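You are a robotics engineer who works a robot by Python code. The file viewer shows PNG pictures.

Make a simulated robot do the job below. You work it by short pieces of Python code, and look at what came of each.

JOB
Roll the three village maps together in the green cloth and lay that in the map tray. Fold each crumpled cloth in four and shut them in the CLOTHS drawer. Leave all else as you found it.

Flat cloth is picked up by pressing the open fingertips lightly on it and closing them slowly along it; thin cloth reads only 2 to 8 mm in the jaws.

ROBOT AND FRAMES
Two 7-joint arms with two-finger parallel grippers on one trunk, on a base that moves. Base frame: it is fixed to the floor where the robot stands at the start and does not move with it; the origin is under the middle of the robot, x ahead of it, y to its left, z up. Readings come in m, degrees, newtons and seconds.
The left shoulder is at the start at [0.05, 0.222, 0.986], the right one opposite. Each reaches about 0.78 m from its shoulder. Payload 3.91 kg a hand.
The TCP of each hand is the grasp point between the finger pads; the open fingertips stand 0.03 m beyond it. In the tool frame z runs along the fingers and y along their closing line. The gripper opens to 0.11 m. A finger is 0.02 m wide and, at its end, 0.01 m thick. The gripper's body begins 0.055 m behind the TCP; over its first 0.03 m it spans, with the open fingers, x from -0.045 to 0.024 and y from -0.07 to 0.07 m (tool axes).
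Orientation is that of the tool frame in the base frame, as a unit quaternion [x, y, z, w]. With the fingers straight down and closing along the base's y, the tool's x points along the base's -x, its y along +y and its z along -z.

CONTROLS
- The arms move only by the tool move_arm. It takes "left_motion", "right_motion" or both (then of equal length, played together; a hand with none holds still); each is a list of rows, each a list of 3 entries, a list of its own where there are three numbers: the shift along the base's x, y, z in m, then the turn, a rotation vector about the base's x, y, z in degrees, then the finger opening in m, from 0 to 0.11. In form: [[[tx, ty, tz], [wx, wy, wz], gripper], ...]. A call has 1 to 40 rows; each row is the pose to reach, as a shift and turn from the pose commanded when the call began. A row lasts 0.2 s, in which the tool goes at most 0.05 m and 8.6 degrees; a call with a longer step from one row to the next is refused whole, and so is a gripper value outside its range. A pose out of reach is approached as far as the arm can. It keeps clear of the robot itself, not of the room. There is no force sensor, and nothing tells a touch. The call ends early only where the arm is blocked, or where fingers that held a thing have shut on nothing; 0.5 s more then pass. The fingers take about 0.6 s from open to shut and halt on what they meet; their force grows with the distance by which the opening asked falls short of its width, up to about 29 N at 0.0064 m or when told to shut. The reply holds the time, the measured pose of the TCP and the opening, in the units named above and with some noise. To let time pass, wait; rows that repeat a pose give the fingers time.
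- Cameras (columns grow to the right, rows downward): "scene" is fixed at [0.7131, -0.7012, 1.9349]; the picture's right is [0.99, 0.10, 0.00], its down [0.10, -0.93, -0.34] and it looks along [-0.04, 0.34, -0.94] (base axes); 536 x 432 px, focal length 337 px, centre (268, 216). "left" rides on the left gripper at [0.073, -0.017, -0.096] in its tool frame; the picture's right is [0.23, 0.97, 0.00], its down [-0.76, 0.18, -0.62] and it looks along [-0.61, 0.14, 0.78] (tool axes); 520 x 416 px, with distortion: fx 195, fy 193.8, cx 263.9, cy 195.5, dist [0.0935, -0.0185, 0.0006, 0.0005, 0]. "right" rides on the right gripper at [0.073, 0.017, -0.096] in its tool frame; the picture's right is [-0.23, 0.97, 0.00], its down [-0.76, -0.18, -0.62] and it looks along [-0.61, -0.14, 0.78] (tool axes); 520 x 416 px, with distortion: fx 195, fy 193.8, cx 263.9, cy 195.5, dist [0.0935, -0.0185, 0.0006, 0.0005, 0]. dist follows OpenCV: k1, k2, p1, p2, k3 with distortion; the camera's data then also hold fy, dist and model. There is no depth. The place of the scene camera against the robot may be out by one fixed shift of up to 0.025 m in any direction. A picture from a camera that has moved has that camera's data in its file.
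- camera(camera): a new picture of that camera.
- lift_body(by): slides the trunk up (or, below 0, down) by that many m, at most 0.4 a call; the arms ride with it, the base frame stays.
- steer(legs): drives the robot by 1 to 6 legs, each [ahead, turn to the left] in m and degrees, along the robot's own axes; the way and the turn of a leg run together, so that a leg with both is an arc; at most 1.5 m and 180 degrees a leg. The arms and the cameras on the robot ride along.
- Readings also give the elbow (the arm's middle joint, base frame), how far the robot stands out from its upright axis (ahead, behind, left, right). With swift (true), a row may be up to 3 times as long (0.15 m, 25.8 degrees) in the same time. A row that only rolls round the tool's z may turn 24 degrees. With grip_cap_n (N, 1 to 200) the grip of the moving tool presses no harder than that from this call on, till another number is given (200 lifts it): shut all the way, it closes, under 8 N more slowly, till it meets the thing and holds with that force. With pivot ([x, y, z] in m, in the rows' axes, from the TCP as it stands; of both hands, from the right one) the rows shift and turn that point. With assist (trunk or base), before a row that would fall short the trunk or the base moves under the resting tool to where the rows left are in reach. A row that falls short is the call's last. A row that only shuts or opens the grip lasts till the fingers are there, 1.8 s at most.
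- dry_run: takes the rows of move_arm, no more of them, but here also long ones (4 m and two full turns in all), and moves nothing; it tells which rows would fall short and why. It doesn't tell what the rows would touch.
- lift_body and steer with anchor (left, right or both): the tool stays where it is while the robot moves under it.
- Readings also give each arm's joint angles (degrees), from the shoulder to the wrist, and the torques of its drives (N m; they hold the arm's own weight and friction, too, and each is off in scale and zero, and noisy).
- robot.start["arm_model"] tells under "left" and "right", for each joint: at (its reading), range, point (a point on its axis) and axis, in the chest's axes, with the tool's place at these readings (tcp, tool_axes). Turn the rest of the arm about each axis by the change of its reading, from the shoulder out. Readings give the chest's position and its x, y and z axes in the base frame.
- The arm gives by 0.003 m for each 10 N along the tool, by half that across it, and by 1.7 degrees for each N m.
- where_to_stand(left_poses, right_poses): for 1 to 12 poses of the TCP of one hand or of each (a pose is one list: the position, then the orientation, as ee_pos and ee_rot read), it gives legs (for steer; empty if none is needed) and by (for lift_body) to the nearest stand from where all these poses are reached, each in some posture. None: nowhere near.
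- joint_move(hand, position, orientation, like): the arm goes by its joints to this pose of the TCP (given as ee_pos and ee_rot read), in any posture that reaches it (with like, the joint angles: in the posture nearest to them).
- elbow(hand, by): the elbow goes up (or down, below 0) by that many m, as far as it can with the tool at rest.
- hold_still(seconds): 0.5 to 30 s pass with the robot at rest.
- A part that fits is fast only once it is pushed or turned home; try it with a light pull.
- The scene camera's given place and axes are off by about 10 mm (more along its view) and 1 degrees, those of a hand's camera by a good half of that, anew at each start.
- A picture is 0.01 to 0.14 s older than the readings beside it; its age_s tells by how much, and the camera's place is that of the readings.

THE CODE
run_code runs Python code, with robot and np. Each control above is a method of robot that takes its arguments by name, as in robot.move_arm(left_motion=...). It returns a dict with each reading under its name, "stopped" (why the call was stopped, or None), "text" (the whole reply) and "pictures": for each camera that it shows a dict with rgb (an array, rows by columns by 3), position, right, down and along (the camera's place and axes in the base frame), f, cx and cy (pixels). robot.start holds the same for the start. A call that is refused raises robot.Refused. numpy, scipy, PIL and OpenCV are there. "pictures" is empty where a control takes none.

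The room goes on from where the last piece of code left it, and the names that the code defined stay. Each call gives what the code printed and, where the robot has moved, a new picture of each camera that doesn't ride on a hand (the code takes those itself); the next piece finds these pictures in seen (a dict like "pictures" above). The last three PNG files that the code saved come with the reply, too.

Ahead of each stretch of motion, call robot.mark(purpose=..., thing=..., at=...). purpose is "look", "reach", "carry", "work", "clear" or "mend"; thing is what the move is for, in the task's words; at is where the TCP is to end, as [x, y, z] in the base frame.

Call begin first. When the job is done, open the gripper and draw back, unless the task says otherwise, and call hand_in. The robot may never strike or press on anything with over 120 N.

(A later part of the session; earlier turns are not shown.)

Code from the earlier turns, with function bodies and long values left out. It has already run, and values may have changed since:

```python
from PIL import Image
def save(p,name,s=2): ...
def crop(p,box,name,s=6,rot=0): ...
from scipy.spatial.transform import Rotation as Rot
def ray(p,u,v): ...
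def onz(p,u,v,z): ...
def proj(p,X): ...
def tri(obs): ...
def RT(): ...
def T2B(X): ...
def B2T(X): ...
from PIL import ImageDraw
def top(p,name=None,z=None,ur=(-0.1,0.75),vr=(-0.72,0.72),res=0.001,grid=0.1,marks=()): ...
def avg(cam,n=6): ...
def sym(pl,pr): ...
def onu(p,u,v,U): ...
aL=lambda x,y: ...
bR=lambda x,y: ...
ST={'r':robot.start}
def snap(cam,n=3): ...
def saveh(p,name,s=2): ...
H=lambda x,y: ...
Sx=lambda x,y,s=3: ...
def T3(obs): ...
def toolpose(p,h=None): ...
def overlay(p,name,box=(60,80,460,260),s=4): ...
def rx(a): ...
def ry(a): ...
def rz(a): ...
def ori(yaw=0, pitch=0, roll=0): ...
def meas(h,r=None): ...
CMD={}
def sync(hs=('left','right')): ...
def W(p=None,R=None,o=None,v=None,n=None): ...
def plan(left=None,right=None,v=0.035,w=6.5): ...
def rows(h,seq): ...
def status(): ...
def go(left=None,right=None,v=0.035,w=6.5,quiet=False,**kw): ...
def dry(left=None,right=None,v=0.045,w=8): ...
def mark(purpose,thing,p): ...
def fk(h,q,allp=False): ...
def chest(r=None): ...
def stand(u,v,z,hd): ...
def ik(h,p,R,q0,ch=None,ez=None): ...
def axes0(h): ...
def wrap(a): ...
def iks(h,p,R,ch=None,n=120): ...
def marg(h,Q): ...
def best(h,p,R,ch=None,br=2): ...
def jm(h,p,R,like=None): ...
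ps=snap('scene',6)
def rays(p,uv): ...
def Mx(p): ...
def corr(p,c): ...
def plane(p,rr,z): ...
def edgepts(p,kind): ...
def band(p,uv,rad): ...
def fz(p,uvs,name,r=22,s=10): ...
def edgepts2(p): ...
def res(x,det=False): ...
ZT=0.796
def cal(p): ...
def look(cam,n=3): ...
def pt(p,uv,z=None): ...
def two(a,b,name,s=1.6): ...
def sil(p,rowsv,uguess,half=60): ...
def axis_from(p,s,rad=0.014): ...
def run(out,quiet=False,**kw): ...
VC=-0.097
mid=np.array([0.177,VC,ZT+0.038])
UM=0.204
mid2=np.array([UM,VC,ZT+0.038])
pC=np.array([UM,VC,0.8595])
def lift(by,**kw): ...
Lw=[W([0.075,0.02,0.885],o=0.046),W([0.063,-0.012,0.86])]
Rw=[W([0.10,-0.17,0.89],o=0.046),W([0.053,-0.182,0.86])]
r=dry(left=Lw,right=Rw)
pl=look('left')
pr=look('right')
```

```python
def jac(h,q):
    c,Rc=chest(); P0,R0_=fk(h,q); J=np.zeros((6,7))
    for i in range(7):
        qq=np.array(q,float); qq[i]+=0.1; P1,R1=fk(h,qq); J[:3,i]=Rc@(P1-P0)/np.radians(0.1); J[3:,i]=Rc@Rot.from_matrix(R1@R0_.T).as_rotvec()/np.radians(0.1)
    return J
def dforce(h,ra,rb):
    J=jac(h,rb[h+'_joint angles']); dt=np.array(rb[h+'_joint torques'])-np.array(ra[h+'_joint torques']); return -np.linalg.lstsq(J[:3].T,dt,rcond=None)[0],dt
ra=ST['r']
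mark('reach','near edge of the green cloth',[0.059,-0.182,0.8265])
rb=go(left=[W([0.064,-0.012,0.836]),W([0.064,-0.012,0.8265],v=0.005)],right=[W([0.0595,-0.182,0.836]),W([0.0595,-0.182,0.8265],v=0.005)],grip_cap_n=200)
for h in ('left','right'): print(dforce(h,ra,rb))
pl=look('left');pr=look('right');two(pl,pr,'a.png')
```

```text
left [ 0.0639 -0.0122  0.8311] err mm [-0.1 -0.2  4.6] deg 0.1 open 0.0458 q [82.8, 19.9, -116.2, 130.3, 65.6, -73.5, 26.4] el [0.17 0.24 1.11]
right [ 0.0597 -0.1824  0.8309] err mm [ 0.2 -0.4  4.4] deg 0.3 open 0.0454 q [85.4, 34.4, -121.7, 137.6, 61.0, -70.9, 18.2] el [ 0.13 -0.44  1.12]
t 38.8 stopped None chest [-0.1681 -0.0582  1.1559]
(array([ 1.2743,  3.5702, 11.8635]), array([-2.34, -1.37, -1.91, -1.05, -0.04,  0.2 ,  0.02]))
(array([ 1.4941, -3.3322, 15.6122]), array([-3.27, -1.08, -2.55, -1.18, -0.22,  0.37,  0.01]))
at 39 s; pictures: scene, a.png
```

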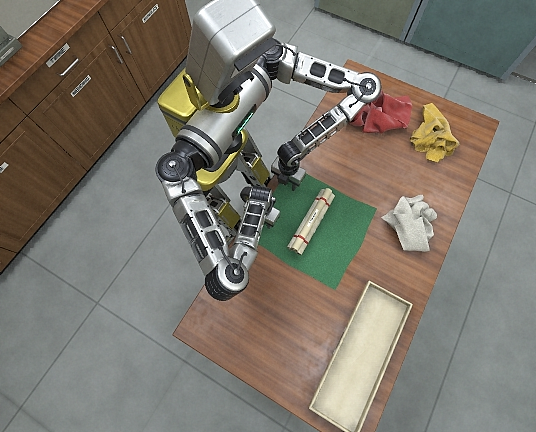

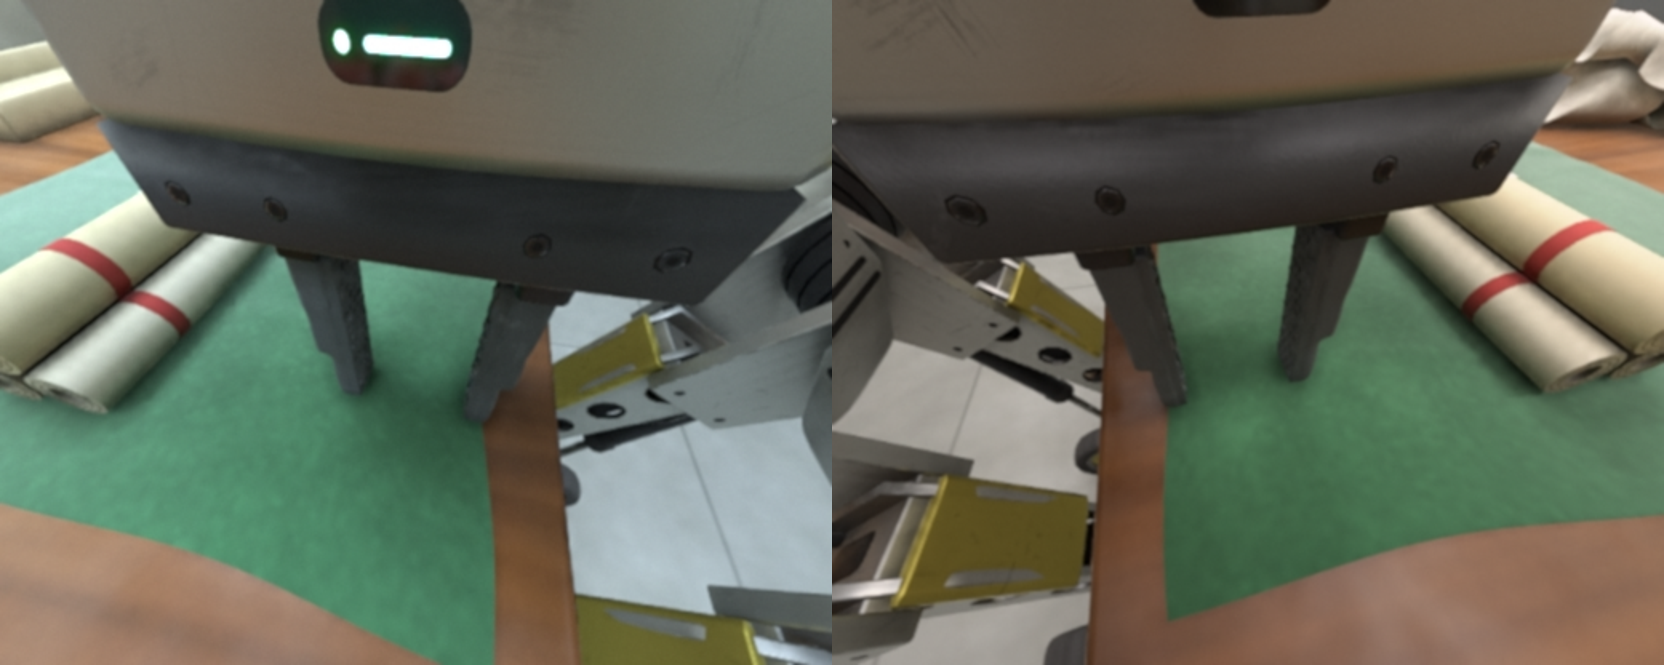

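```python
ZC=0.831
def pinch(spec,z=None,step=0.0055,**kw):
    # spec: hand -> k; k=+1/-1 keeps the finger on the tool's +y/-y side still, 0 closes on the middle
    out={}; n=max(int(np.ceil((CMD[h][2]-0.012)/step)) for h in spec)
    for h,k in spec.items():
        p,R,o=CMD[h]; p=p.copy(); zz=z[h] if isinstance(z,dict) else z
        if zz is not None: p[2]=zz
        os_=list(np.linspace(o,0.012,n+1)[1:])+[0.0,0.0]
        out[h]=[(p+k*R[:,1]*(o-max(a,0.004))/2,R,float(a)) for a in os_]
    return run(out,**kw)
print(CMD['left'][1][:,1],CMD['right'][1][:,1])
mark('work','pinch the near edge of the green cloth',[0.08,-0.182,0.8293])
rc=pinch({'left':1,'right':-1},z=0.8293)
pl=look('left');pr=look('right');two(pl,pr,'a.png')
```

```text
[ 0.9999 -0.0144  0.0011] [-0.9999  0.0116 -0.0028]
left [ 0.0844 -0.013   0.8312] err mm [-0.6 -0.7  1.9] deg 0.1 open 0.0022 q [83.7, 21.0, -115.5, 127.3, 67.7, -72.4, 22.0] el [0.17 0.24 1.12]
right [ 0.0795 -0.1826  0.8311] err mm [-1.  -0.4  1.7] deg 0.4 open 0.0022 q [87.2, 35.0, -121.5, 134.5, 63.8, -68.6, 13.9] el [ 0.12 -0.45  1.13]
t 40.8 stopped None chest [-0.168  -0.0584  1.1561]
at 41 s; pictures: scene, a.png
```

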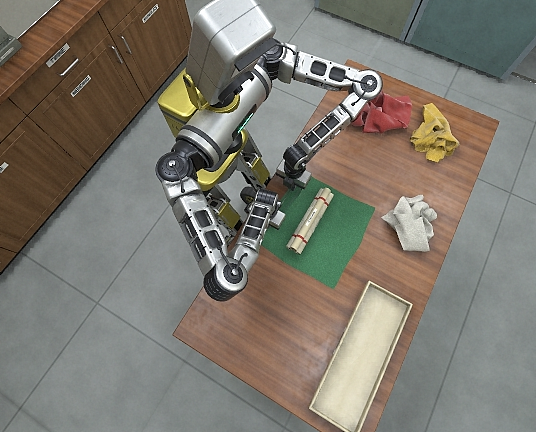

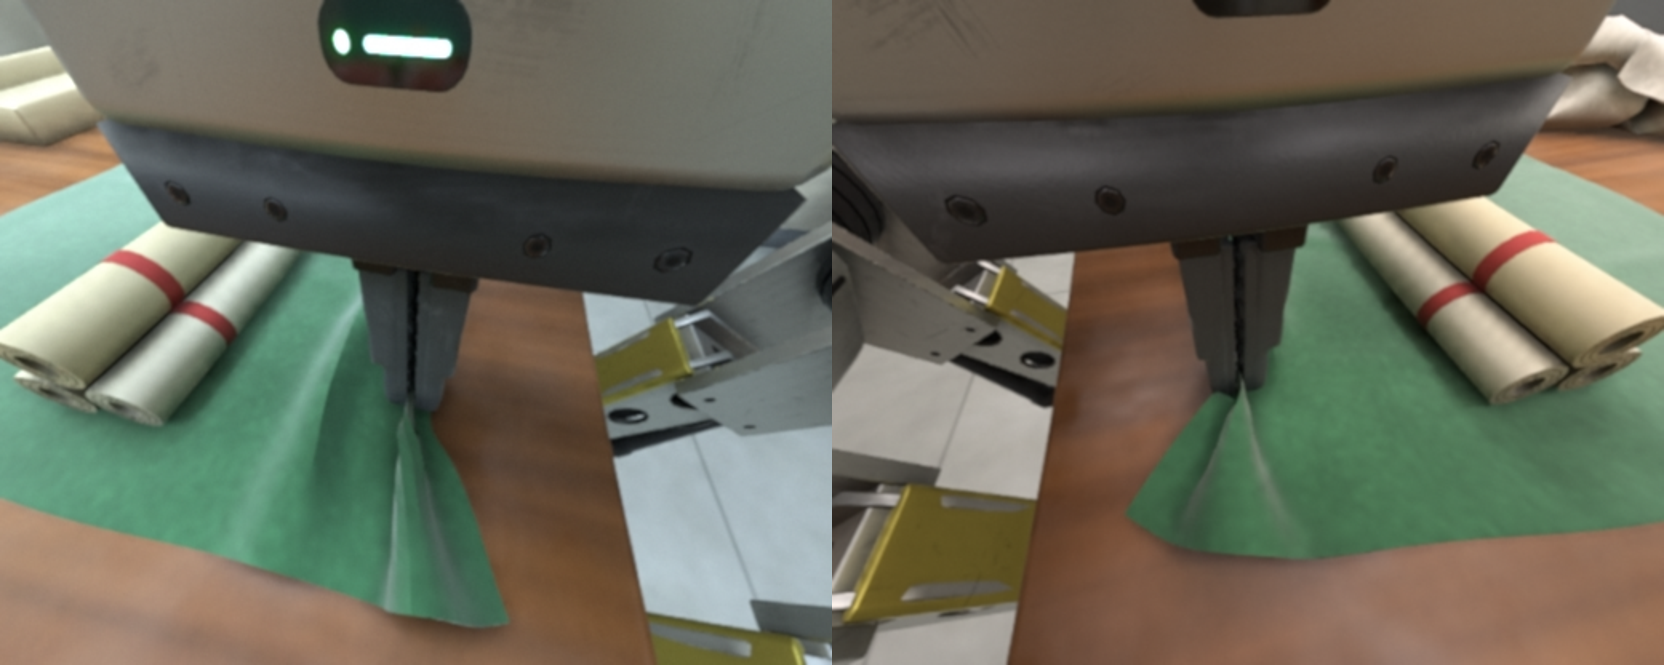

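```python
def tipW(u,v,z,R,o=None,**kw): return W(np.array([u,v,z])-0.03*R[:,2],R,o,**kw)
path=[(0.092,0.83,0),(0.12,0.867,-7),(0.172,0.892,-15),(0.214,0.882,-25),(0.234,0.858,-33),(0.232,0.841,-35)]
Lw=[tipW(u+0.001,-0.013,z,ori(-90.7,a)) for u,z,a in path]; Rw=[tipW(u-0.001,-0.182,z,ori(89.3,a)) for u,z,a in path]
mark('work','fold the green cloth over the maps',Rw[-1]['p'])
r=dry(left=Lw,right=Rw,v=0.02)
if 'every row' in r['text']: go(left=Lw,right=Rw,v=0.02)
def see(name='a.png',box=(200,130,420,330),s=5):
    global pl,pr,ps
    pl=look('left');pr=look('right');ps=look('scene',4);two(pl,pr,name)
    if box: crop(ps,box,'s.png',s)
see()
```

```text
13 rows; every row is in reach
left [ 0.2502 -0.0128  0.8665] err mm [0.  0.2 0.9] deg 0.2 open 0.0022 q [80.5, 12.3, -101.6, 63.3, 115.4, -95.5, -39.5] el [0.18 0.2  1.1 ]
right [ 0.2476 -0.1819  0.8665] err mm [-0.6  0.1  0.9] deg 0.3 open 0.0022 q [84.7, 18.5, -108.8, 67.5, 118.3, -94.3, -45.6] el [ 0.16 -0.37  1.12]
t 43.9 stopped None chest [-0.1675 -0.0583  1.1561]
at 44 s; pictures: scene, a.png, s.png
```

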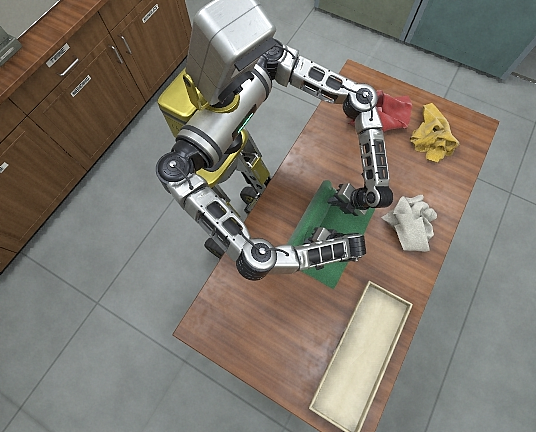

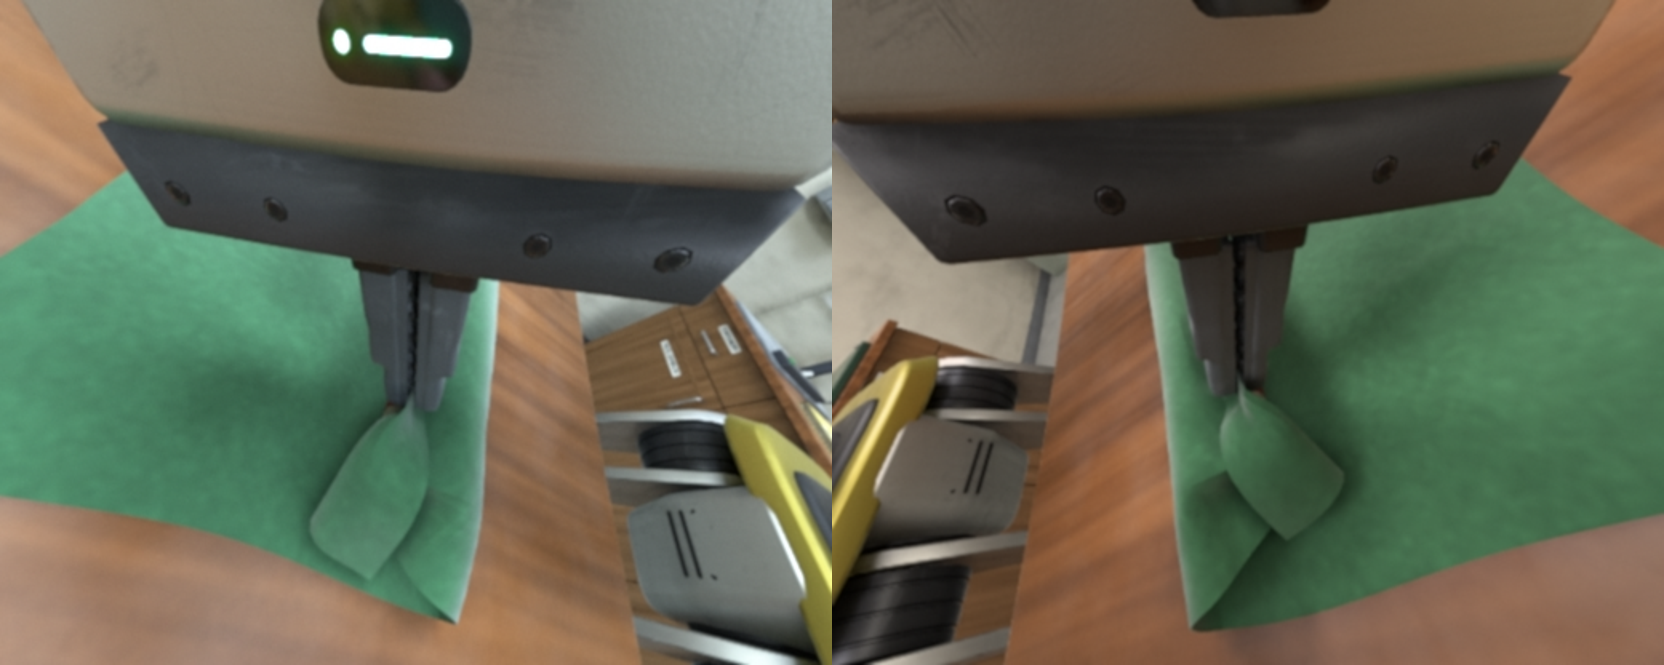

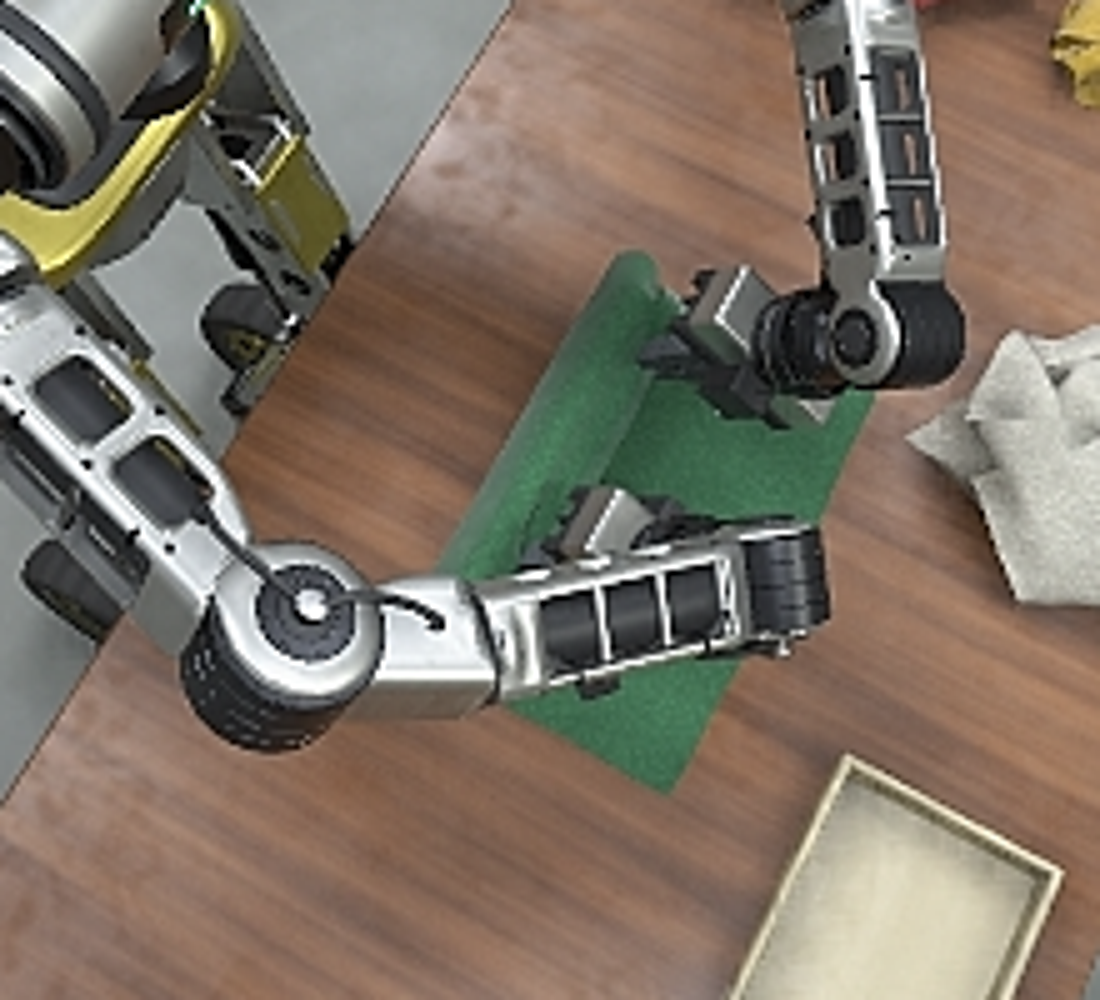

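```python
path=[(0.242,0.835,-35,0.024,2),(0.264,0.828,-30,0.03,2),(0.285,0.84,-22,0.04,2),(0.26,0.89,-5,0.085,3),(0.215,0.89,12,0.09,2)]
Lw=[tipW(u+0.001,-0.013-0.002*i,z,ori(-90.7,a),o,n=n) for i,(u,z,a,o,n) in enumerate(path)]; Rw=[tipW(u-0.001,-0.182+0.002*i,z,ori(89.3,a),o,n=n) for i,(u,z,a,o,n) in enumerate(path)]
mark('clear','rim of the green cloth',Rw[-1]['p'])
r=dry(left=Lw,right=Rw,v=0.03)
if 'every row' in r['text']: go(left=Lw,right=Rw,v=0.03)
see()
```

```text
13 rows; every row is in reach
left [ 0.2103 -0.0211  0.9203] err mm [ 0.5 -0.1  1. ] deg 0.3 open 0.0902 q [98.7, 23.5, -108.9, 117.2, 77.7, -73.7, 7.0] el [0.17 0.26 1.19]
right [ 0.208  -0.1744  0.9195] err mm [ 0.2 -0.4  0.2] deg 0.2 open 0.0902 q [103.3, 34.1, -115.0, 122.9, 77.0, -68.9, 0.1] el [ 0.12 -0.44  1.21]
t 47.0 stopped None chest [-0.1674 -0.0584  1.1559]
at 47 s; pictures: scene, a.png, s.png
```

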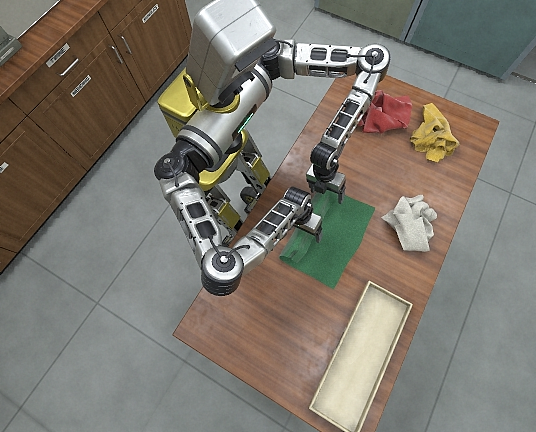

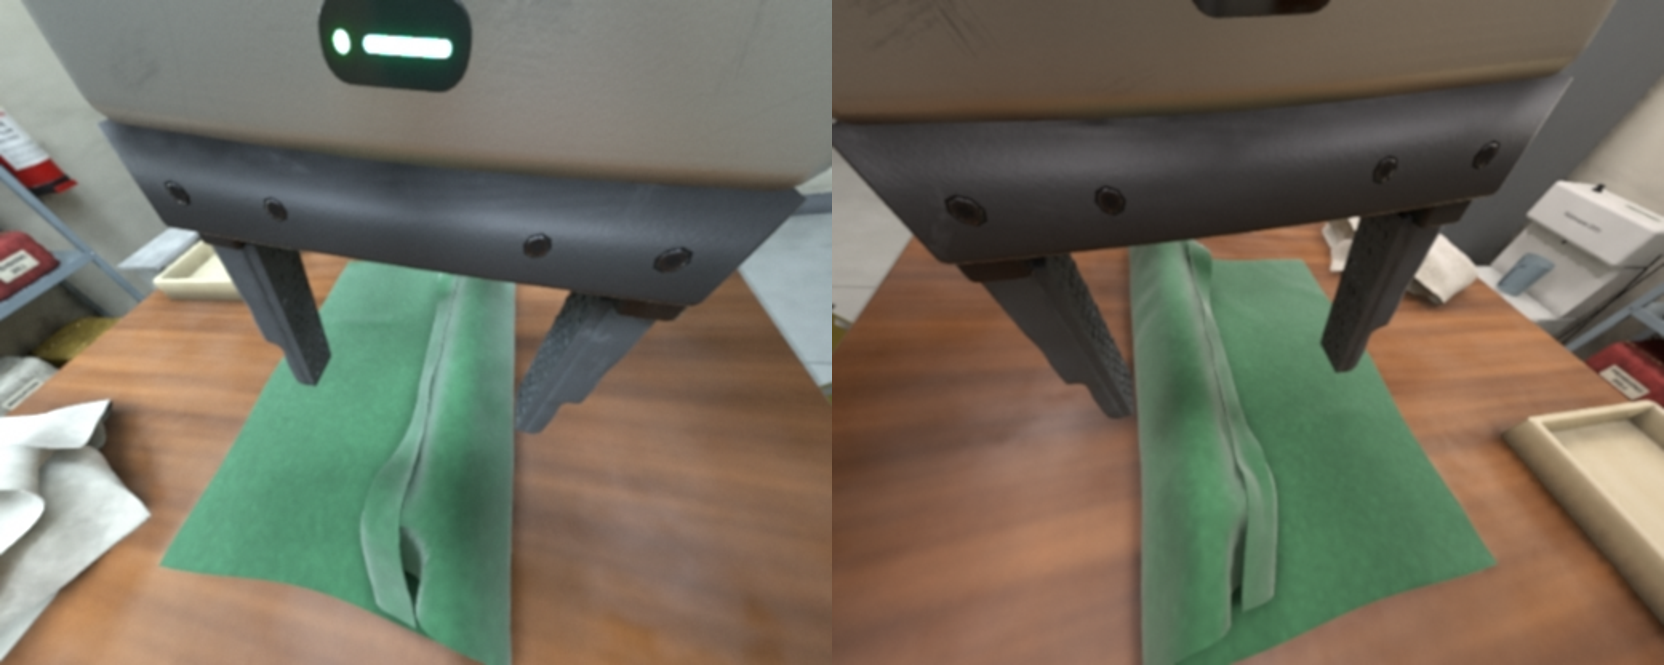

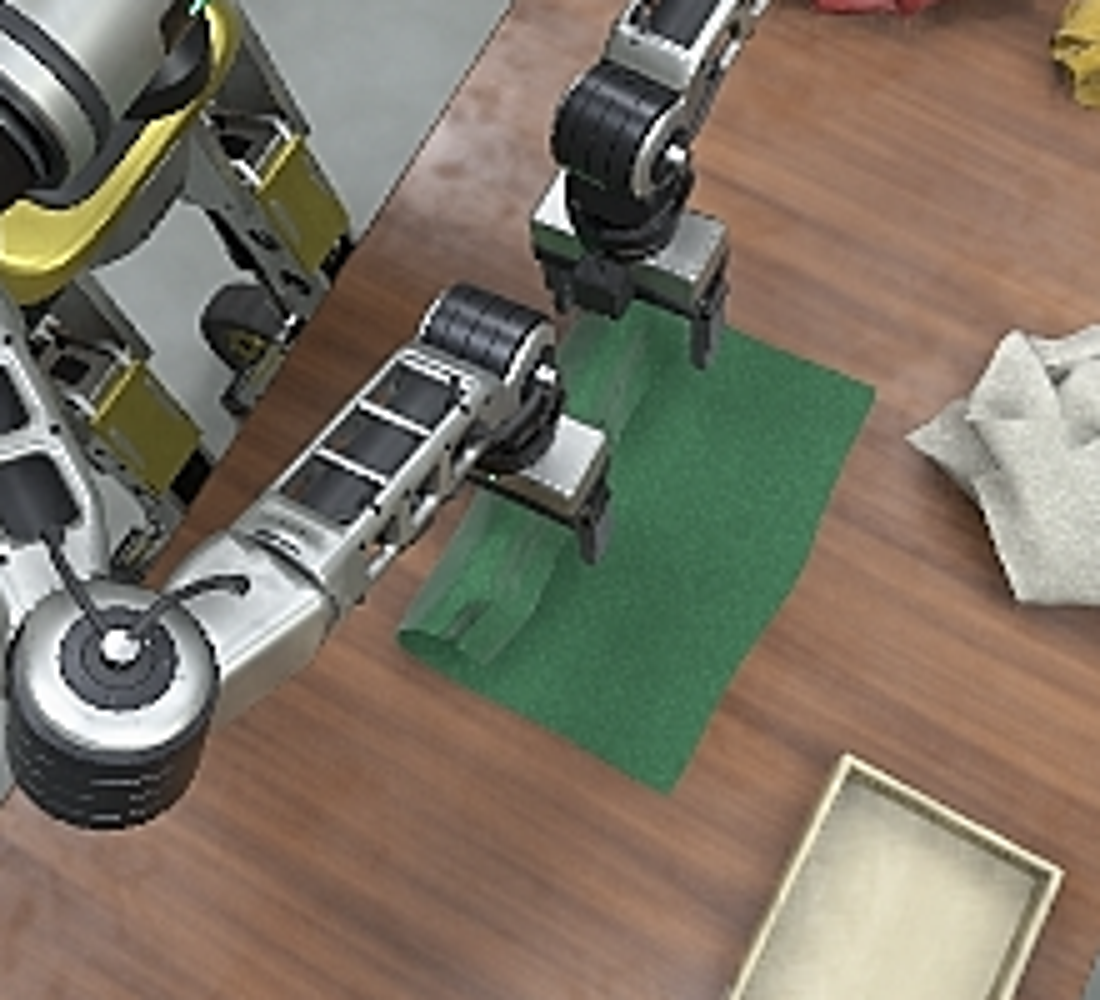

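```python
def hz(p,box,name=None,s=5,gam=1.0,pts=(),norm=True):
    # box in the turned (upright) hand picture, native px
    a=p['rgb'][::-1,::-1] if p['cam']!='scene' else p['rgb']
    a=a[box[1]:box[3],box[0]:box[2]].astype(float)
    if norm: a=np.clip(a/np.percentile(a,99.5),0,1)**gam*255
    I=Image.fromarray(a.astype(np.uint8)).resize(((box[2]-box[0])*s,(box[3]-box[1])*s),Image.BICUBIC); d=ImageDraw.Draw(I,'RGBA')
    for u in range(box[0],box[2]):
        if u%20==0: X=(u-box[0]+.5)*s; d.line([(X,0),(X,8)],fill=(255,255,0,255)); d.text((X+2,8),str(u),fill=(255,255,0,255))
    for v in range(box[1],box[3]):
        if v%20==0: Y=(v-box[1]+.5)*s; d.line([(0,Y),(8,Y)],fill=(255,255,0,255)); d.text((10,Y-5),str(v),fill=(255,255,0,255))
    for X in pts:
        uv=proj(p,T2B(X)); 
        if p['cam']!='scene': uv=np.array([519,415])-uv
        uv=(uv+.5-box[:2])*s
        if len(uv)>1: d.line([tuple(q) for q in uv],fill=(255,0,255,200))
        else: d.ellipse([uv[0,0]-3,uv[0,1]-3,uv[0,0]+3,uv[0,1]+3],outline=(255,0,255,255))
    if name: I.save(name)
    return np.array(I)
def circ(u,z,v,r=0.014): a=np.linspace(0,2*np.pi,30); return np.c_[u+r*np.cos(a),np.full(30,v),z+r*np.sin(a)]
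cs=lambda v:[circ(0.19,0.815,v),circ(0.218,0.815,v),circ(0.204,0.839,v)]
Image.fromarray(np.hstack([hz(pl,(180,160,360,416),pts=cs(VC+0.125)+cs(VC),s=4),hz(pr,(160,140,340,396),pts=cs(VC-0.125)+cs(VC),s=4)])).save('a.png')
```

```text
at 47 s; pictures: a.png
```

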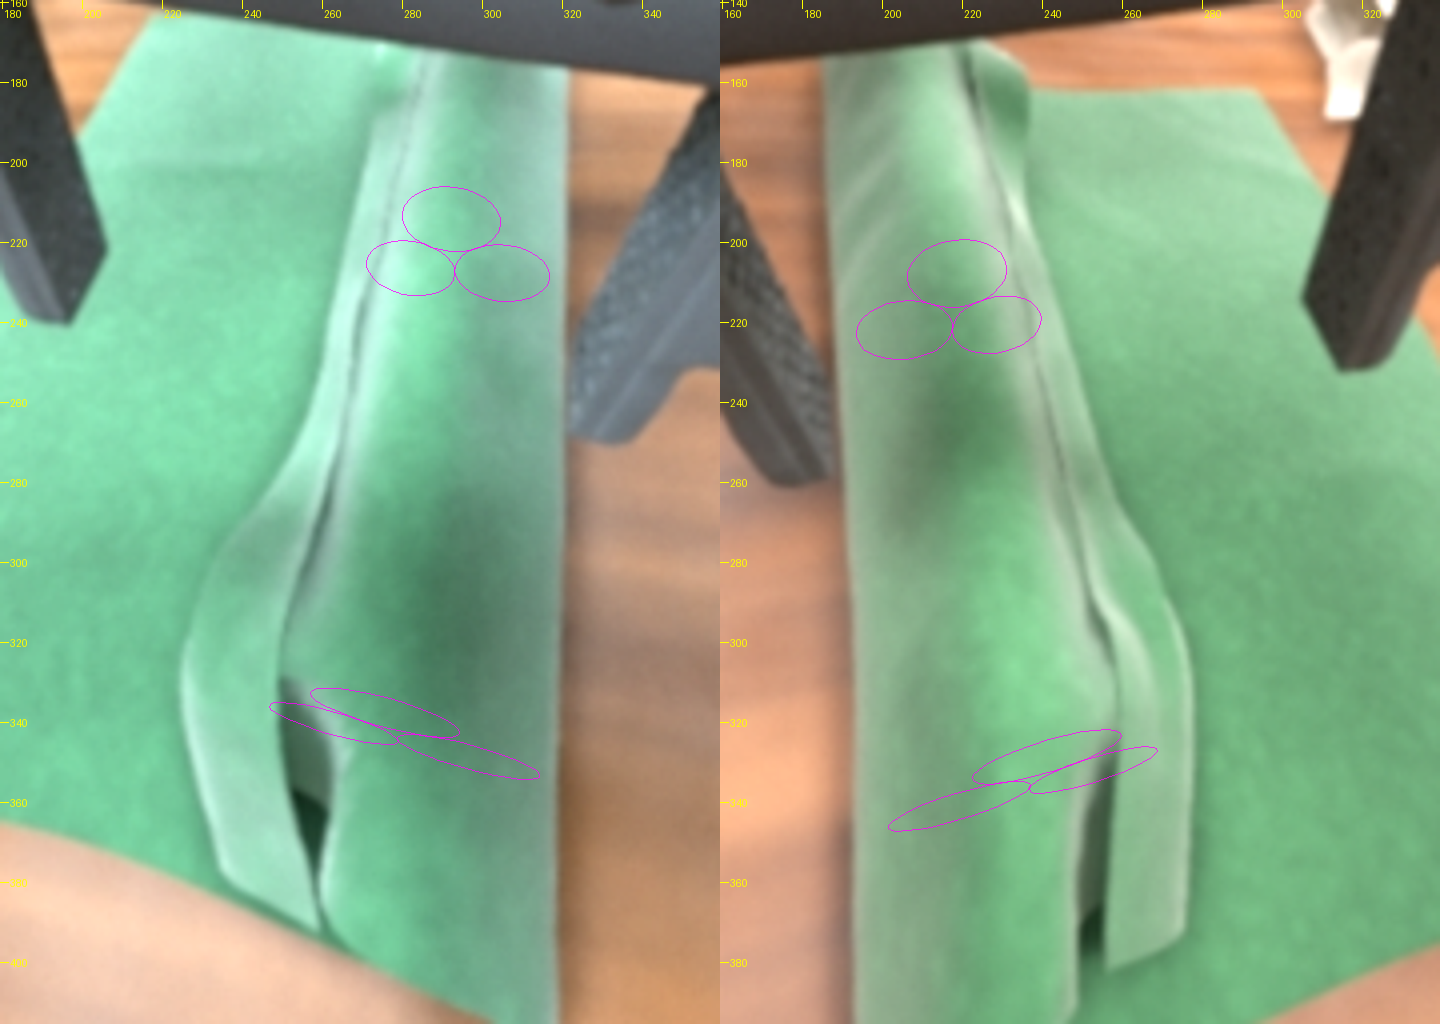

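```python
VL,VR=VC+0.073,VC-0.073
def rollW(h,u,z,a,s=0.018,o=None,v_=None,**kw):
    R=ori(-90.7 if h=='left' else 89.3,a); vv=(VL if h=='left' else VR) if v_ is None else v_
    return W(np.array([u,vv,z])+(s-0.03)*R[:,2],R,o,**kw)
for u in (0.17,0.2):
  for a in (55,60,-50,-55,-60):
    print(u,a,[(lambda b:b and (b[0],b[1].astype(int).tolist()))(best(h,rollW(h,u,0.846,a)['p'],rollW(h,u,0.846,a)['R'])) for h in ('left','right')])
for u in (0.18,0.2):
  dry(left=[rollW('left',u,0.83,0),rollW('left',u,0.846,-55),rollW('left',u,0.846,0),rollW('left',u,0.846,55)],right=[rollW('right',u,0.83,0),rollW('right',u,0.846,-55)])
  dry(right=[rollW('right',u,0.83,0),rollW('right',u,0.846,-55),rollW('right',u,0.846,0),rollW('right',u,0.846,55)],left=[rollW('left',u,0.83,0),rollW('left',u,0.846,-55)])
```

```text
0.17 55 [(11, [87, -2, -136, 128, 24, -104, 58]), (18, [42, 39, -99, 136, -19, -97, 4])]
0.17 60 [(7, [87, -6, -140, 127, 24, -108, 63]), (13, [55, 34, -116, 134, -20, -102, 17])]
0.17 -50 [(24, [85, 9, -121, 68, 140, -90, -43]), (23, [87, 16, -122, 72, 136, -92, -46])]
0.17 -55 [(20, [83, 7, -121, 63, 142, -95, -45]), (20, [87, 12, -127, 67, 142, -95, -51])]
0.17 -60 [(15, [81, 4, -123, 56, 147, -100, -48]), (15, [85, 9, -130, 61, 147, -100, -54])]
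0.2 55 [(14, [84, 6, -132, 125, 19, -101, 48]), (26, [28, 38, -79, 132, -20, -89, -9])]
0.2 60 [(11, [45, 24, -100, 124, -19, -104, 6]), (20, [49, 38, -104, 131, -20, -95, 10])]
0.2 -50 [(20, [85, 5, -123, 57, 142, -95, -48]), (19, [87, 11, -127, 62, 140, -96, -53])]
0.2 -55 [(15, [84, 1, -128, 50, 149, -99, -52]), (15, [86, 7, -132, 55, 147, -100, -57])]
0.2 -60 [(9, [81, -2, -131, 42, 153, -106, -55]), (10, [84, 3, -137, 47, 153, -105, -61])]
29 rows; every row is in reach
29 rows; every row is in reach
29 rows; every row is in reach
29 rows; every row is in reach
at 47 s; pictures: scene
```

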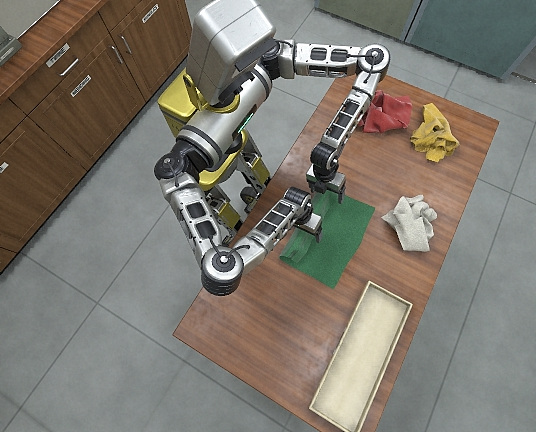

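```python
Lw=[rollW('left',0.203,0.865,4,0.016,0.08),rollW('left',0.202,0.8235,3,0.016,0.08,v=0.014)]
Rw=[rollW('right',0.203,0.865,4,0.016,0.08),rollW('right',0.202,0.8235,3,0.016,0.08,v=0.014)]
mark('reach','maps wrapped in the green cloth',Rw[-1]['p'])
go(left=Lw,right=Rw,v=0.025,quiet=True)
see('b.png',None)
go(left=[rollW('left',0.2045,0.8235,3,0.016,0.062,n=2),W(o=0.04,n=2),W(n=1)],right=[rollW('right',0.2045,0.8235,3,0.016,0.062,n=2),W(o=0.04,n=2),W(n=1)],grip_cap_n=16)
see()
```

```text
left [ 0.204  -0.0237  0.8378] err mm [0.2 0.3 0.3] deg 0.5 open 0.0540 q [88.3, 20.6, -113.3, 107.2, 77.7, -67.7, 1.4] el [0.18 0.24 1.14]
right [ 0.2037 -0.1708  0.8373] err mm [-0.1 -0.8 -0.2] deg 0.5 open 0.0533 q [92.7, 29.5, -119.2, 111.7, 78.4, -63.3, -6.3] el [ 0.14 -0.42  1.16]
t 50.7 stopped None chest [-0.1674 -0.0584  1.1562]
at 51 s; pictures: scene, b.png, a.png, s.png
```

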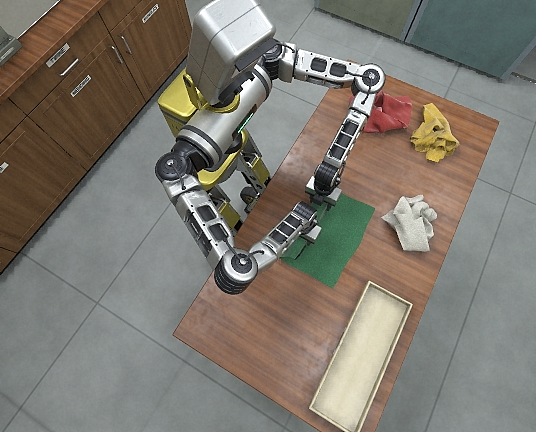

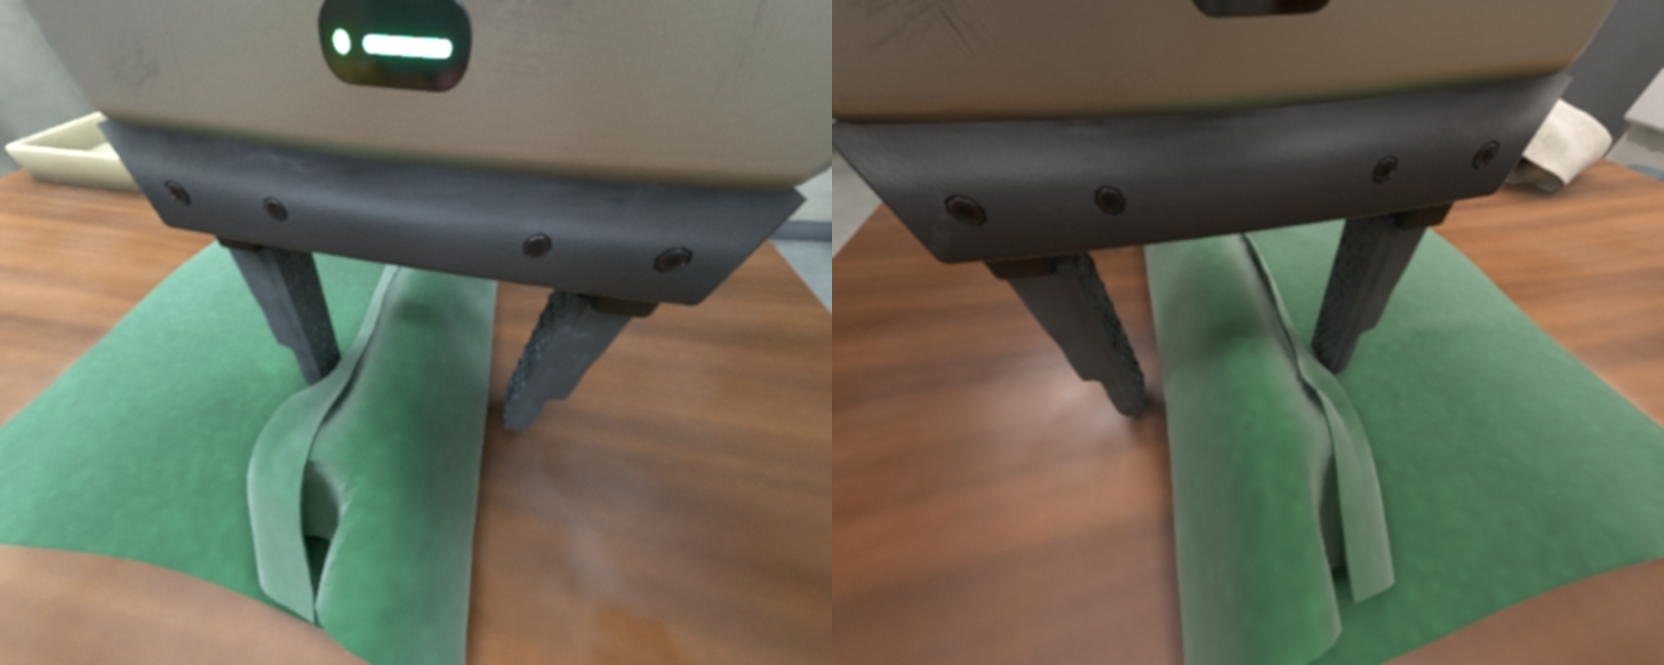

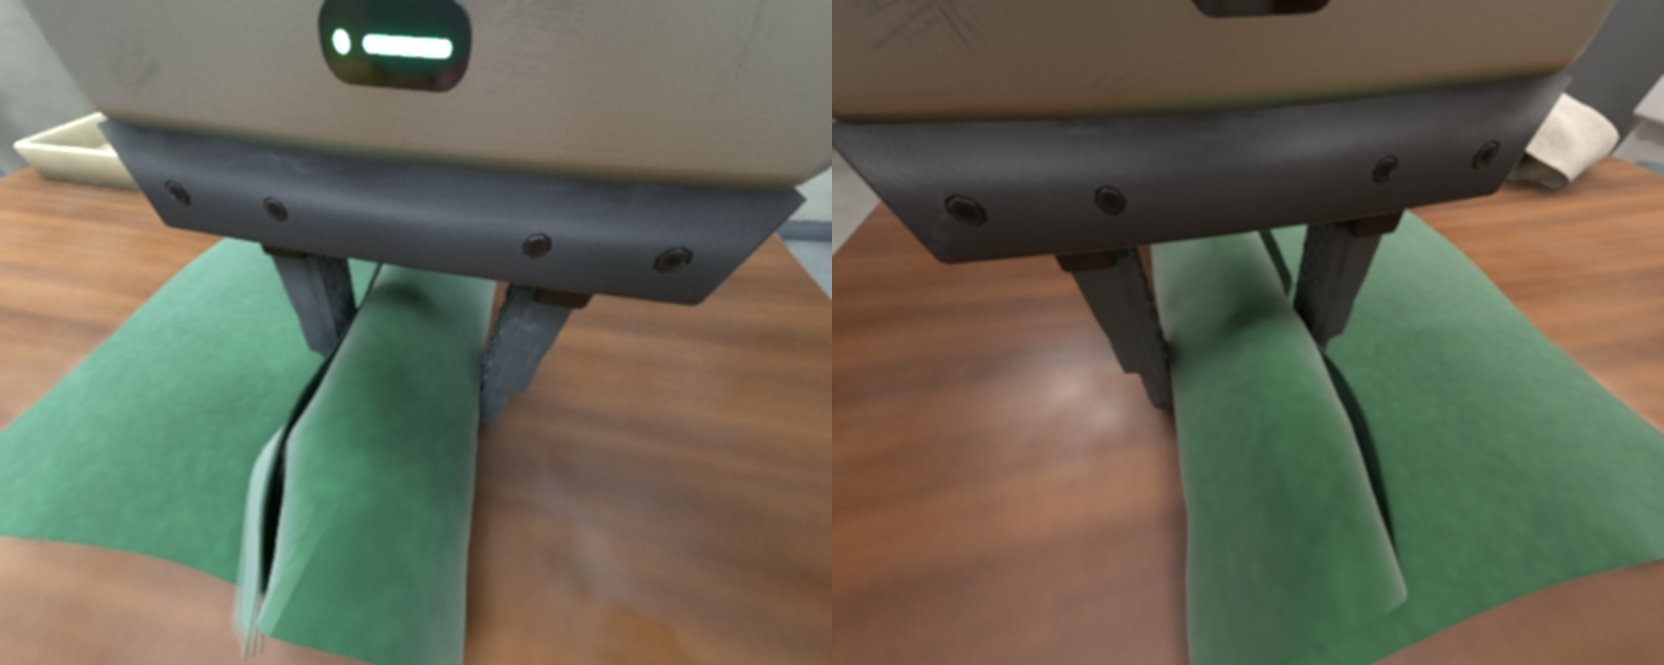

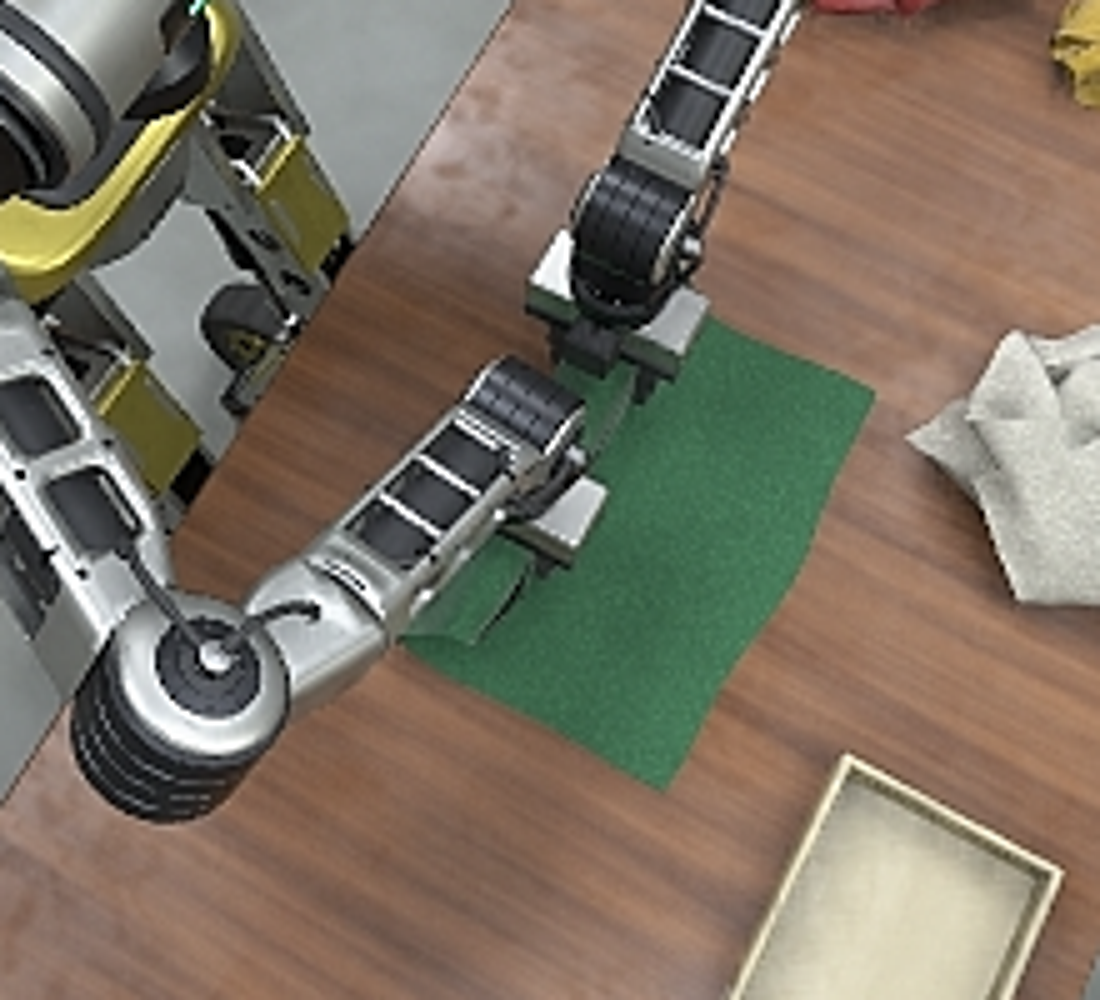

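```python
UR=0.2
def zc(a,rot,w=0.058,s=0.017):
    f=np.radians(abs(a)); fin=0.803+max((w/2+0.010)*np.sin(f)+s*np.cos(f),(w/2+0.02)*np.sin(f)+(s-0.022)*np.cos(f))
    d=np.radians((rot%120)-60); own=0.801+0.014+0.016*np.cos(d)+0.0025+0.003*(rot>60)
    return max(fin,own)
ZH=0.849
angs=[-10,-24,-38,-52]
zs=[zc(a,3-a) for a in angs[:-1]]+[ZH]; print(zs)
Lw=[rollW('left',0.2045-0.0045*(i+1)/4,z,a,0.016) for i,(a,z) in enumerate(zip(angs,zs))]
Rw=[rollW('right',0.2045-0.0045*(i+1)/4,z,a,0.016) for i,(a,z) in enumerate(zip(angs,zs))]
mark('work','roll the maps in the green cloth',Rw[-1]['p'])
go(left=Lw,right=Rw,w=6)
see()
```

```text
[np.float64(0.828411973761), np.float64(0.8343930018598804), np.float64(0.840406980349015), 0.849]
left [ 0.2115 -0.0235  0.8578] err mm [0.4 0.5 0.2] deg 0.5 open 0.0518 q [75.3, 7.5, -102.8, 54.3, 125.7, -104.7, -41.7] el [0.18 0.17 1.08]
right [ 0.2118 -0.1711  0.8588] err mm [ 0.8 -1.1  1.2] deg 0.6 open 0.0535 q [79.3, 13.4, -110.2, 58.4, 128.0, -104.9, -48.1] el [ 0.16 -0.34  1.09]
t 53.8 stopped None chest [-0.1675 -0.0584  1.1554]
at 54 s; pictures: scene, a.png, s.png
```

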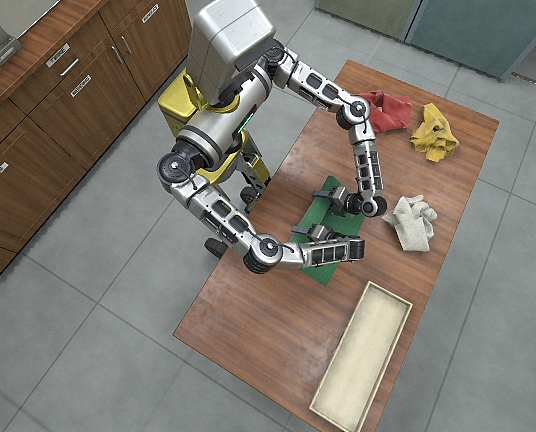

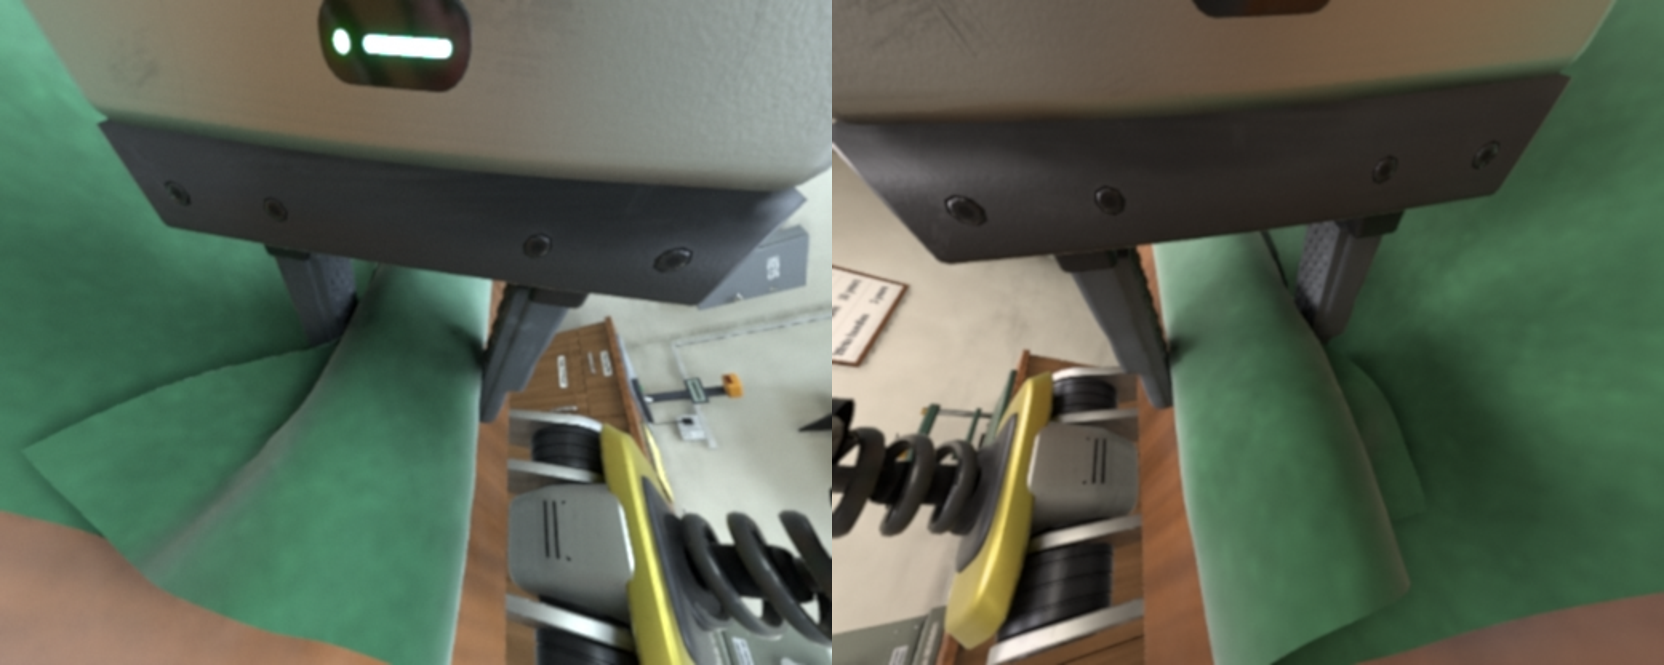

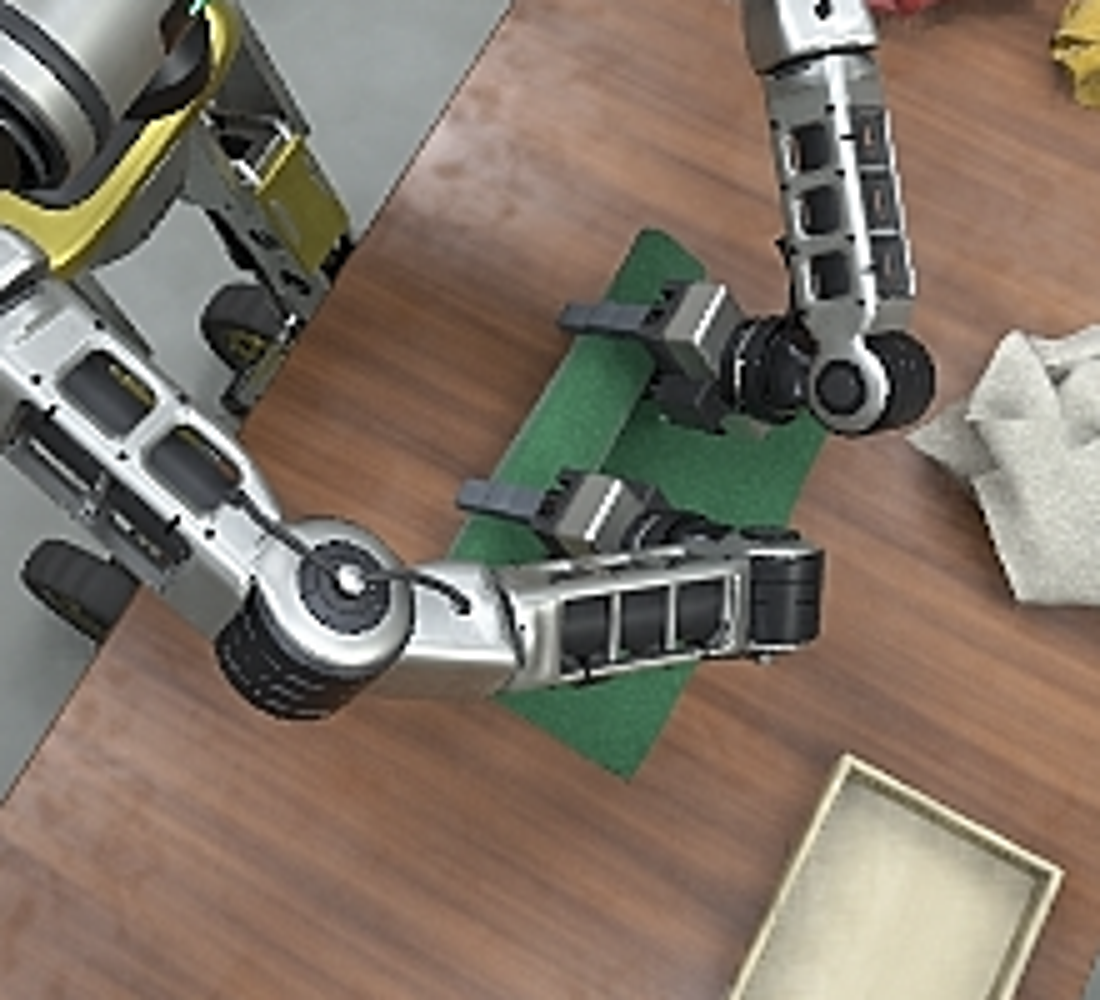

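```python
def swing(h,vv=None,u=UR,z=ZH,a1=52,s=0.018,w0=0.072):
    return [rollW(h,u,z,-52,0.015,w0,n=2),rollW(h,u,z+0.001,-42,0.004,0.086,vv),rollW(h,u,z+0.002,-15,-0.002,0.1,vv),rollW(h,u,z+0.002,15,-0.002,0.1,vv),rollW(h,u,z+0.001,40,0.006,0.088,vv),rollW(h,u,z+0.0005,a1,s,w0+0.002,vv)]
Lw=swing('left')
mark('reach','next grip on the roll',Lw[-1]['p'])
go(left=Lw,right=[W()],w=7,grip_cap_n=22)
see()
```

```text
!! stopped in row 2 (right hand): the held thing left the tool; the commanded pose is now the measured one {'stopped in row 2 (right hand)': 'the held thing left the tool; the commanded pose is now the measured one'}
left [ 0.2117 -0.0242  0.8591] err mm [21.1 -0.2  2.2] deg 104.0 open 0.0715 q [75.4, 7.6, -102.7, 54.7, 125.7, -104.6, -41.2] el [0.18 0.17 1.08]
right [ 0.2114 -0.1706  0.8584] err mm [ 0.3 -0.6  0.8] deg 0.3 open 0.0398 q [79.3, 13.5, -110.2, 58.7, 128.0, -104.7, -47.7] el [ 0.16 -0.34  1.09]
t 54.5 stopped stopped in row 2 (right hand): the held thing left the tool; the commanded pose is now the measured one chest [-0.1675 -0.0585  1.1554]
Traceback (most recent call last):
  File "code38", line 6, in <module>
    go(left=Lw,right=[W()],w=7,grip_cap_n=22)
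    ~~^^^^^^^^^^^^^^^^^^^^^^^^^^^^^^^^^^^^^^^
  File "code11", line 64, in go
    def go(left=None,right=None,v=0.035,w=6.5,quiet=False,**kw): return run(plan(left,right,v,w),quiet,**kw)
                                                                        ~~~^^^^^^^^^^^^^^^^^^^^^^^^^^^^^^^^^
  File "code24", line 10, in run
    status(); sync(out.keys()); raise RuntimeError('stopped')
                                ^^^^^^^^^^^^^^^^^^^^^^^^^^^^^
RuntimeError: stopped
at 55 s; pictures: scene
```

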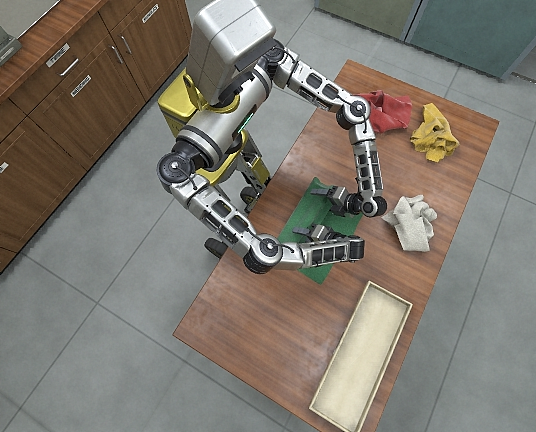

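```python
see()
```

```text
at 55 s; pictures: a.png, s.png
```

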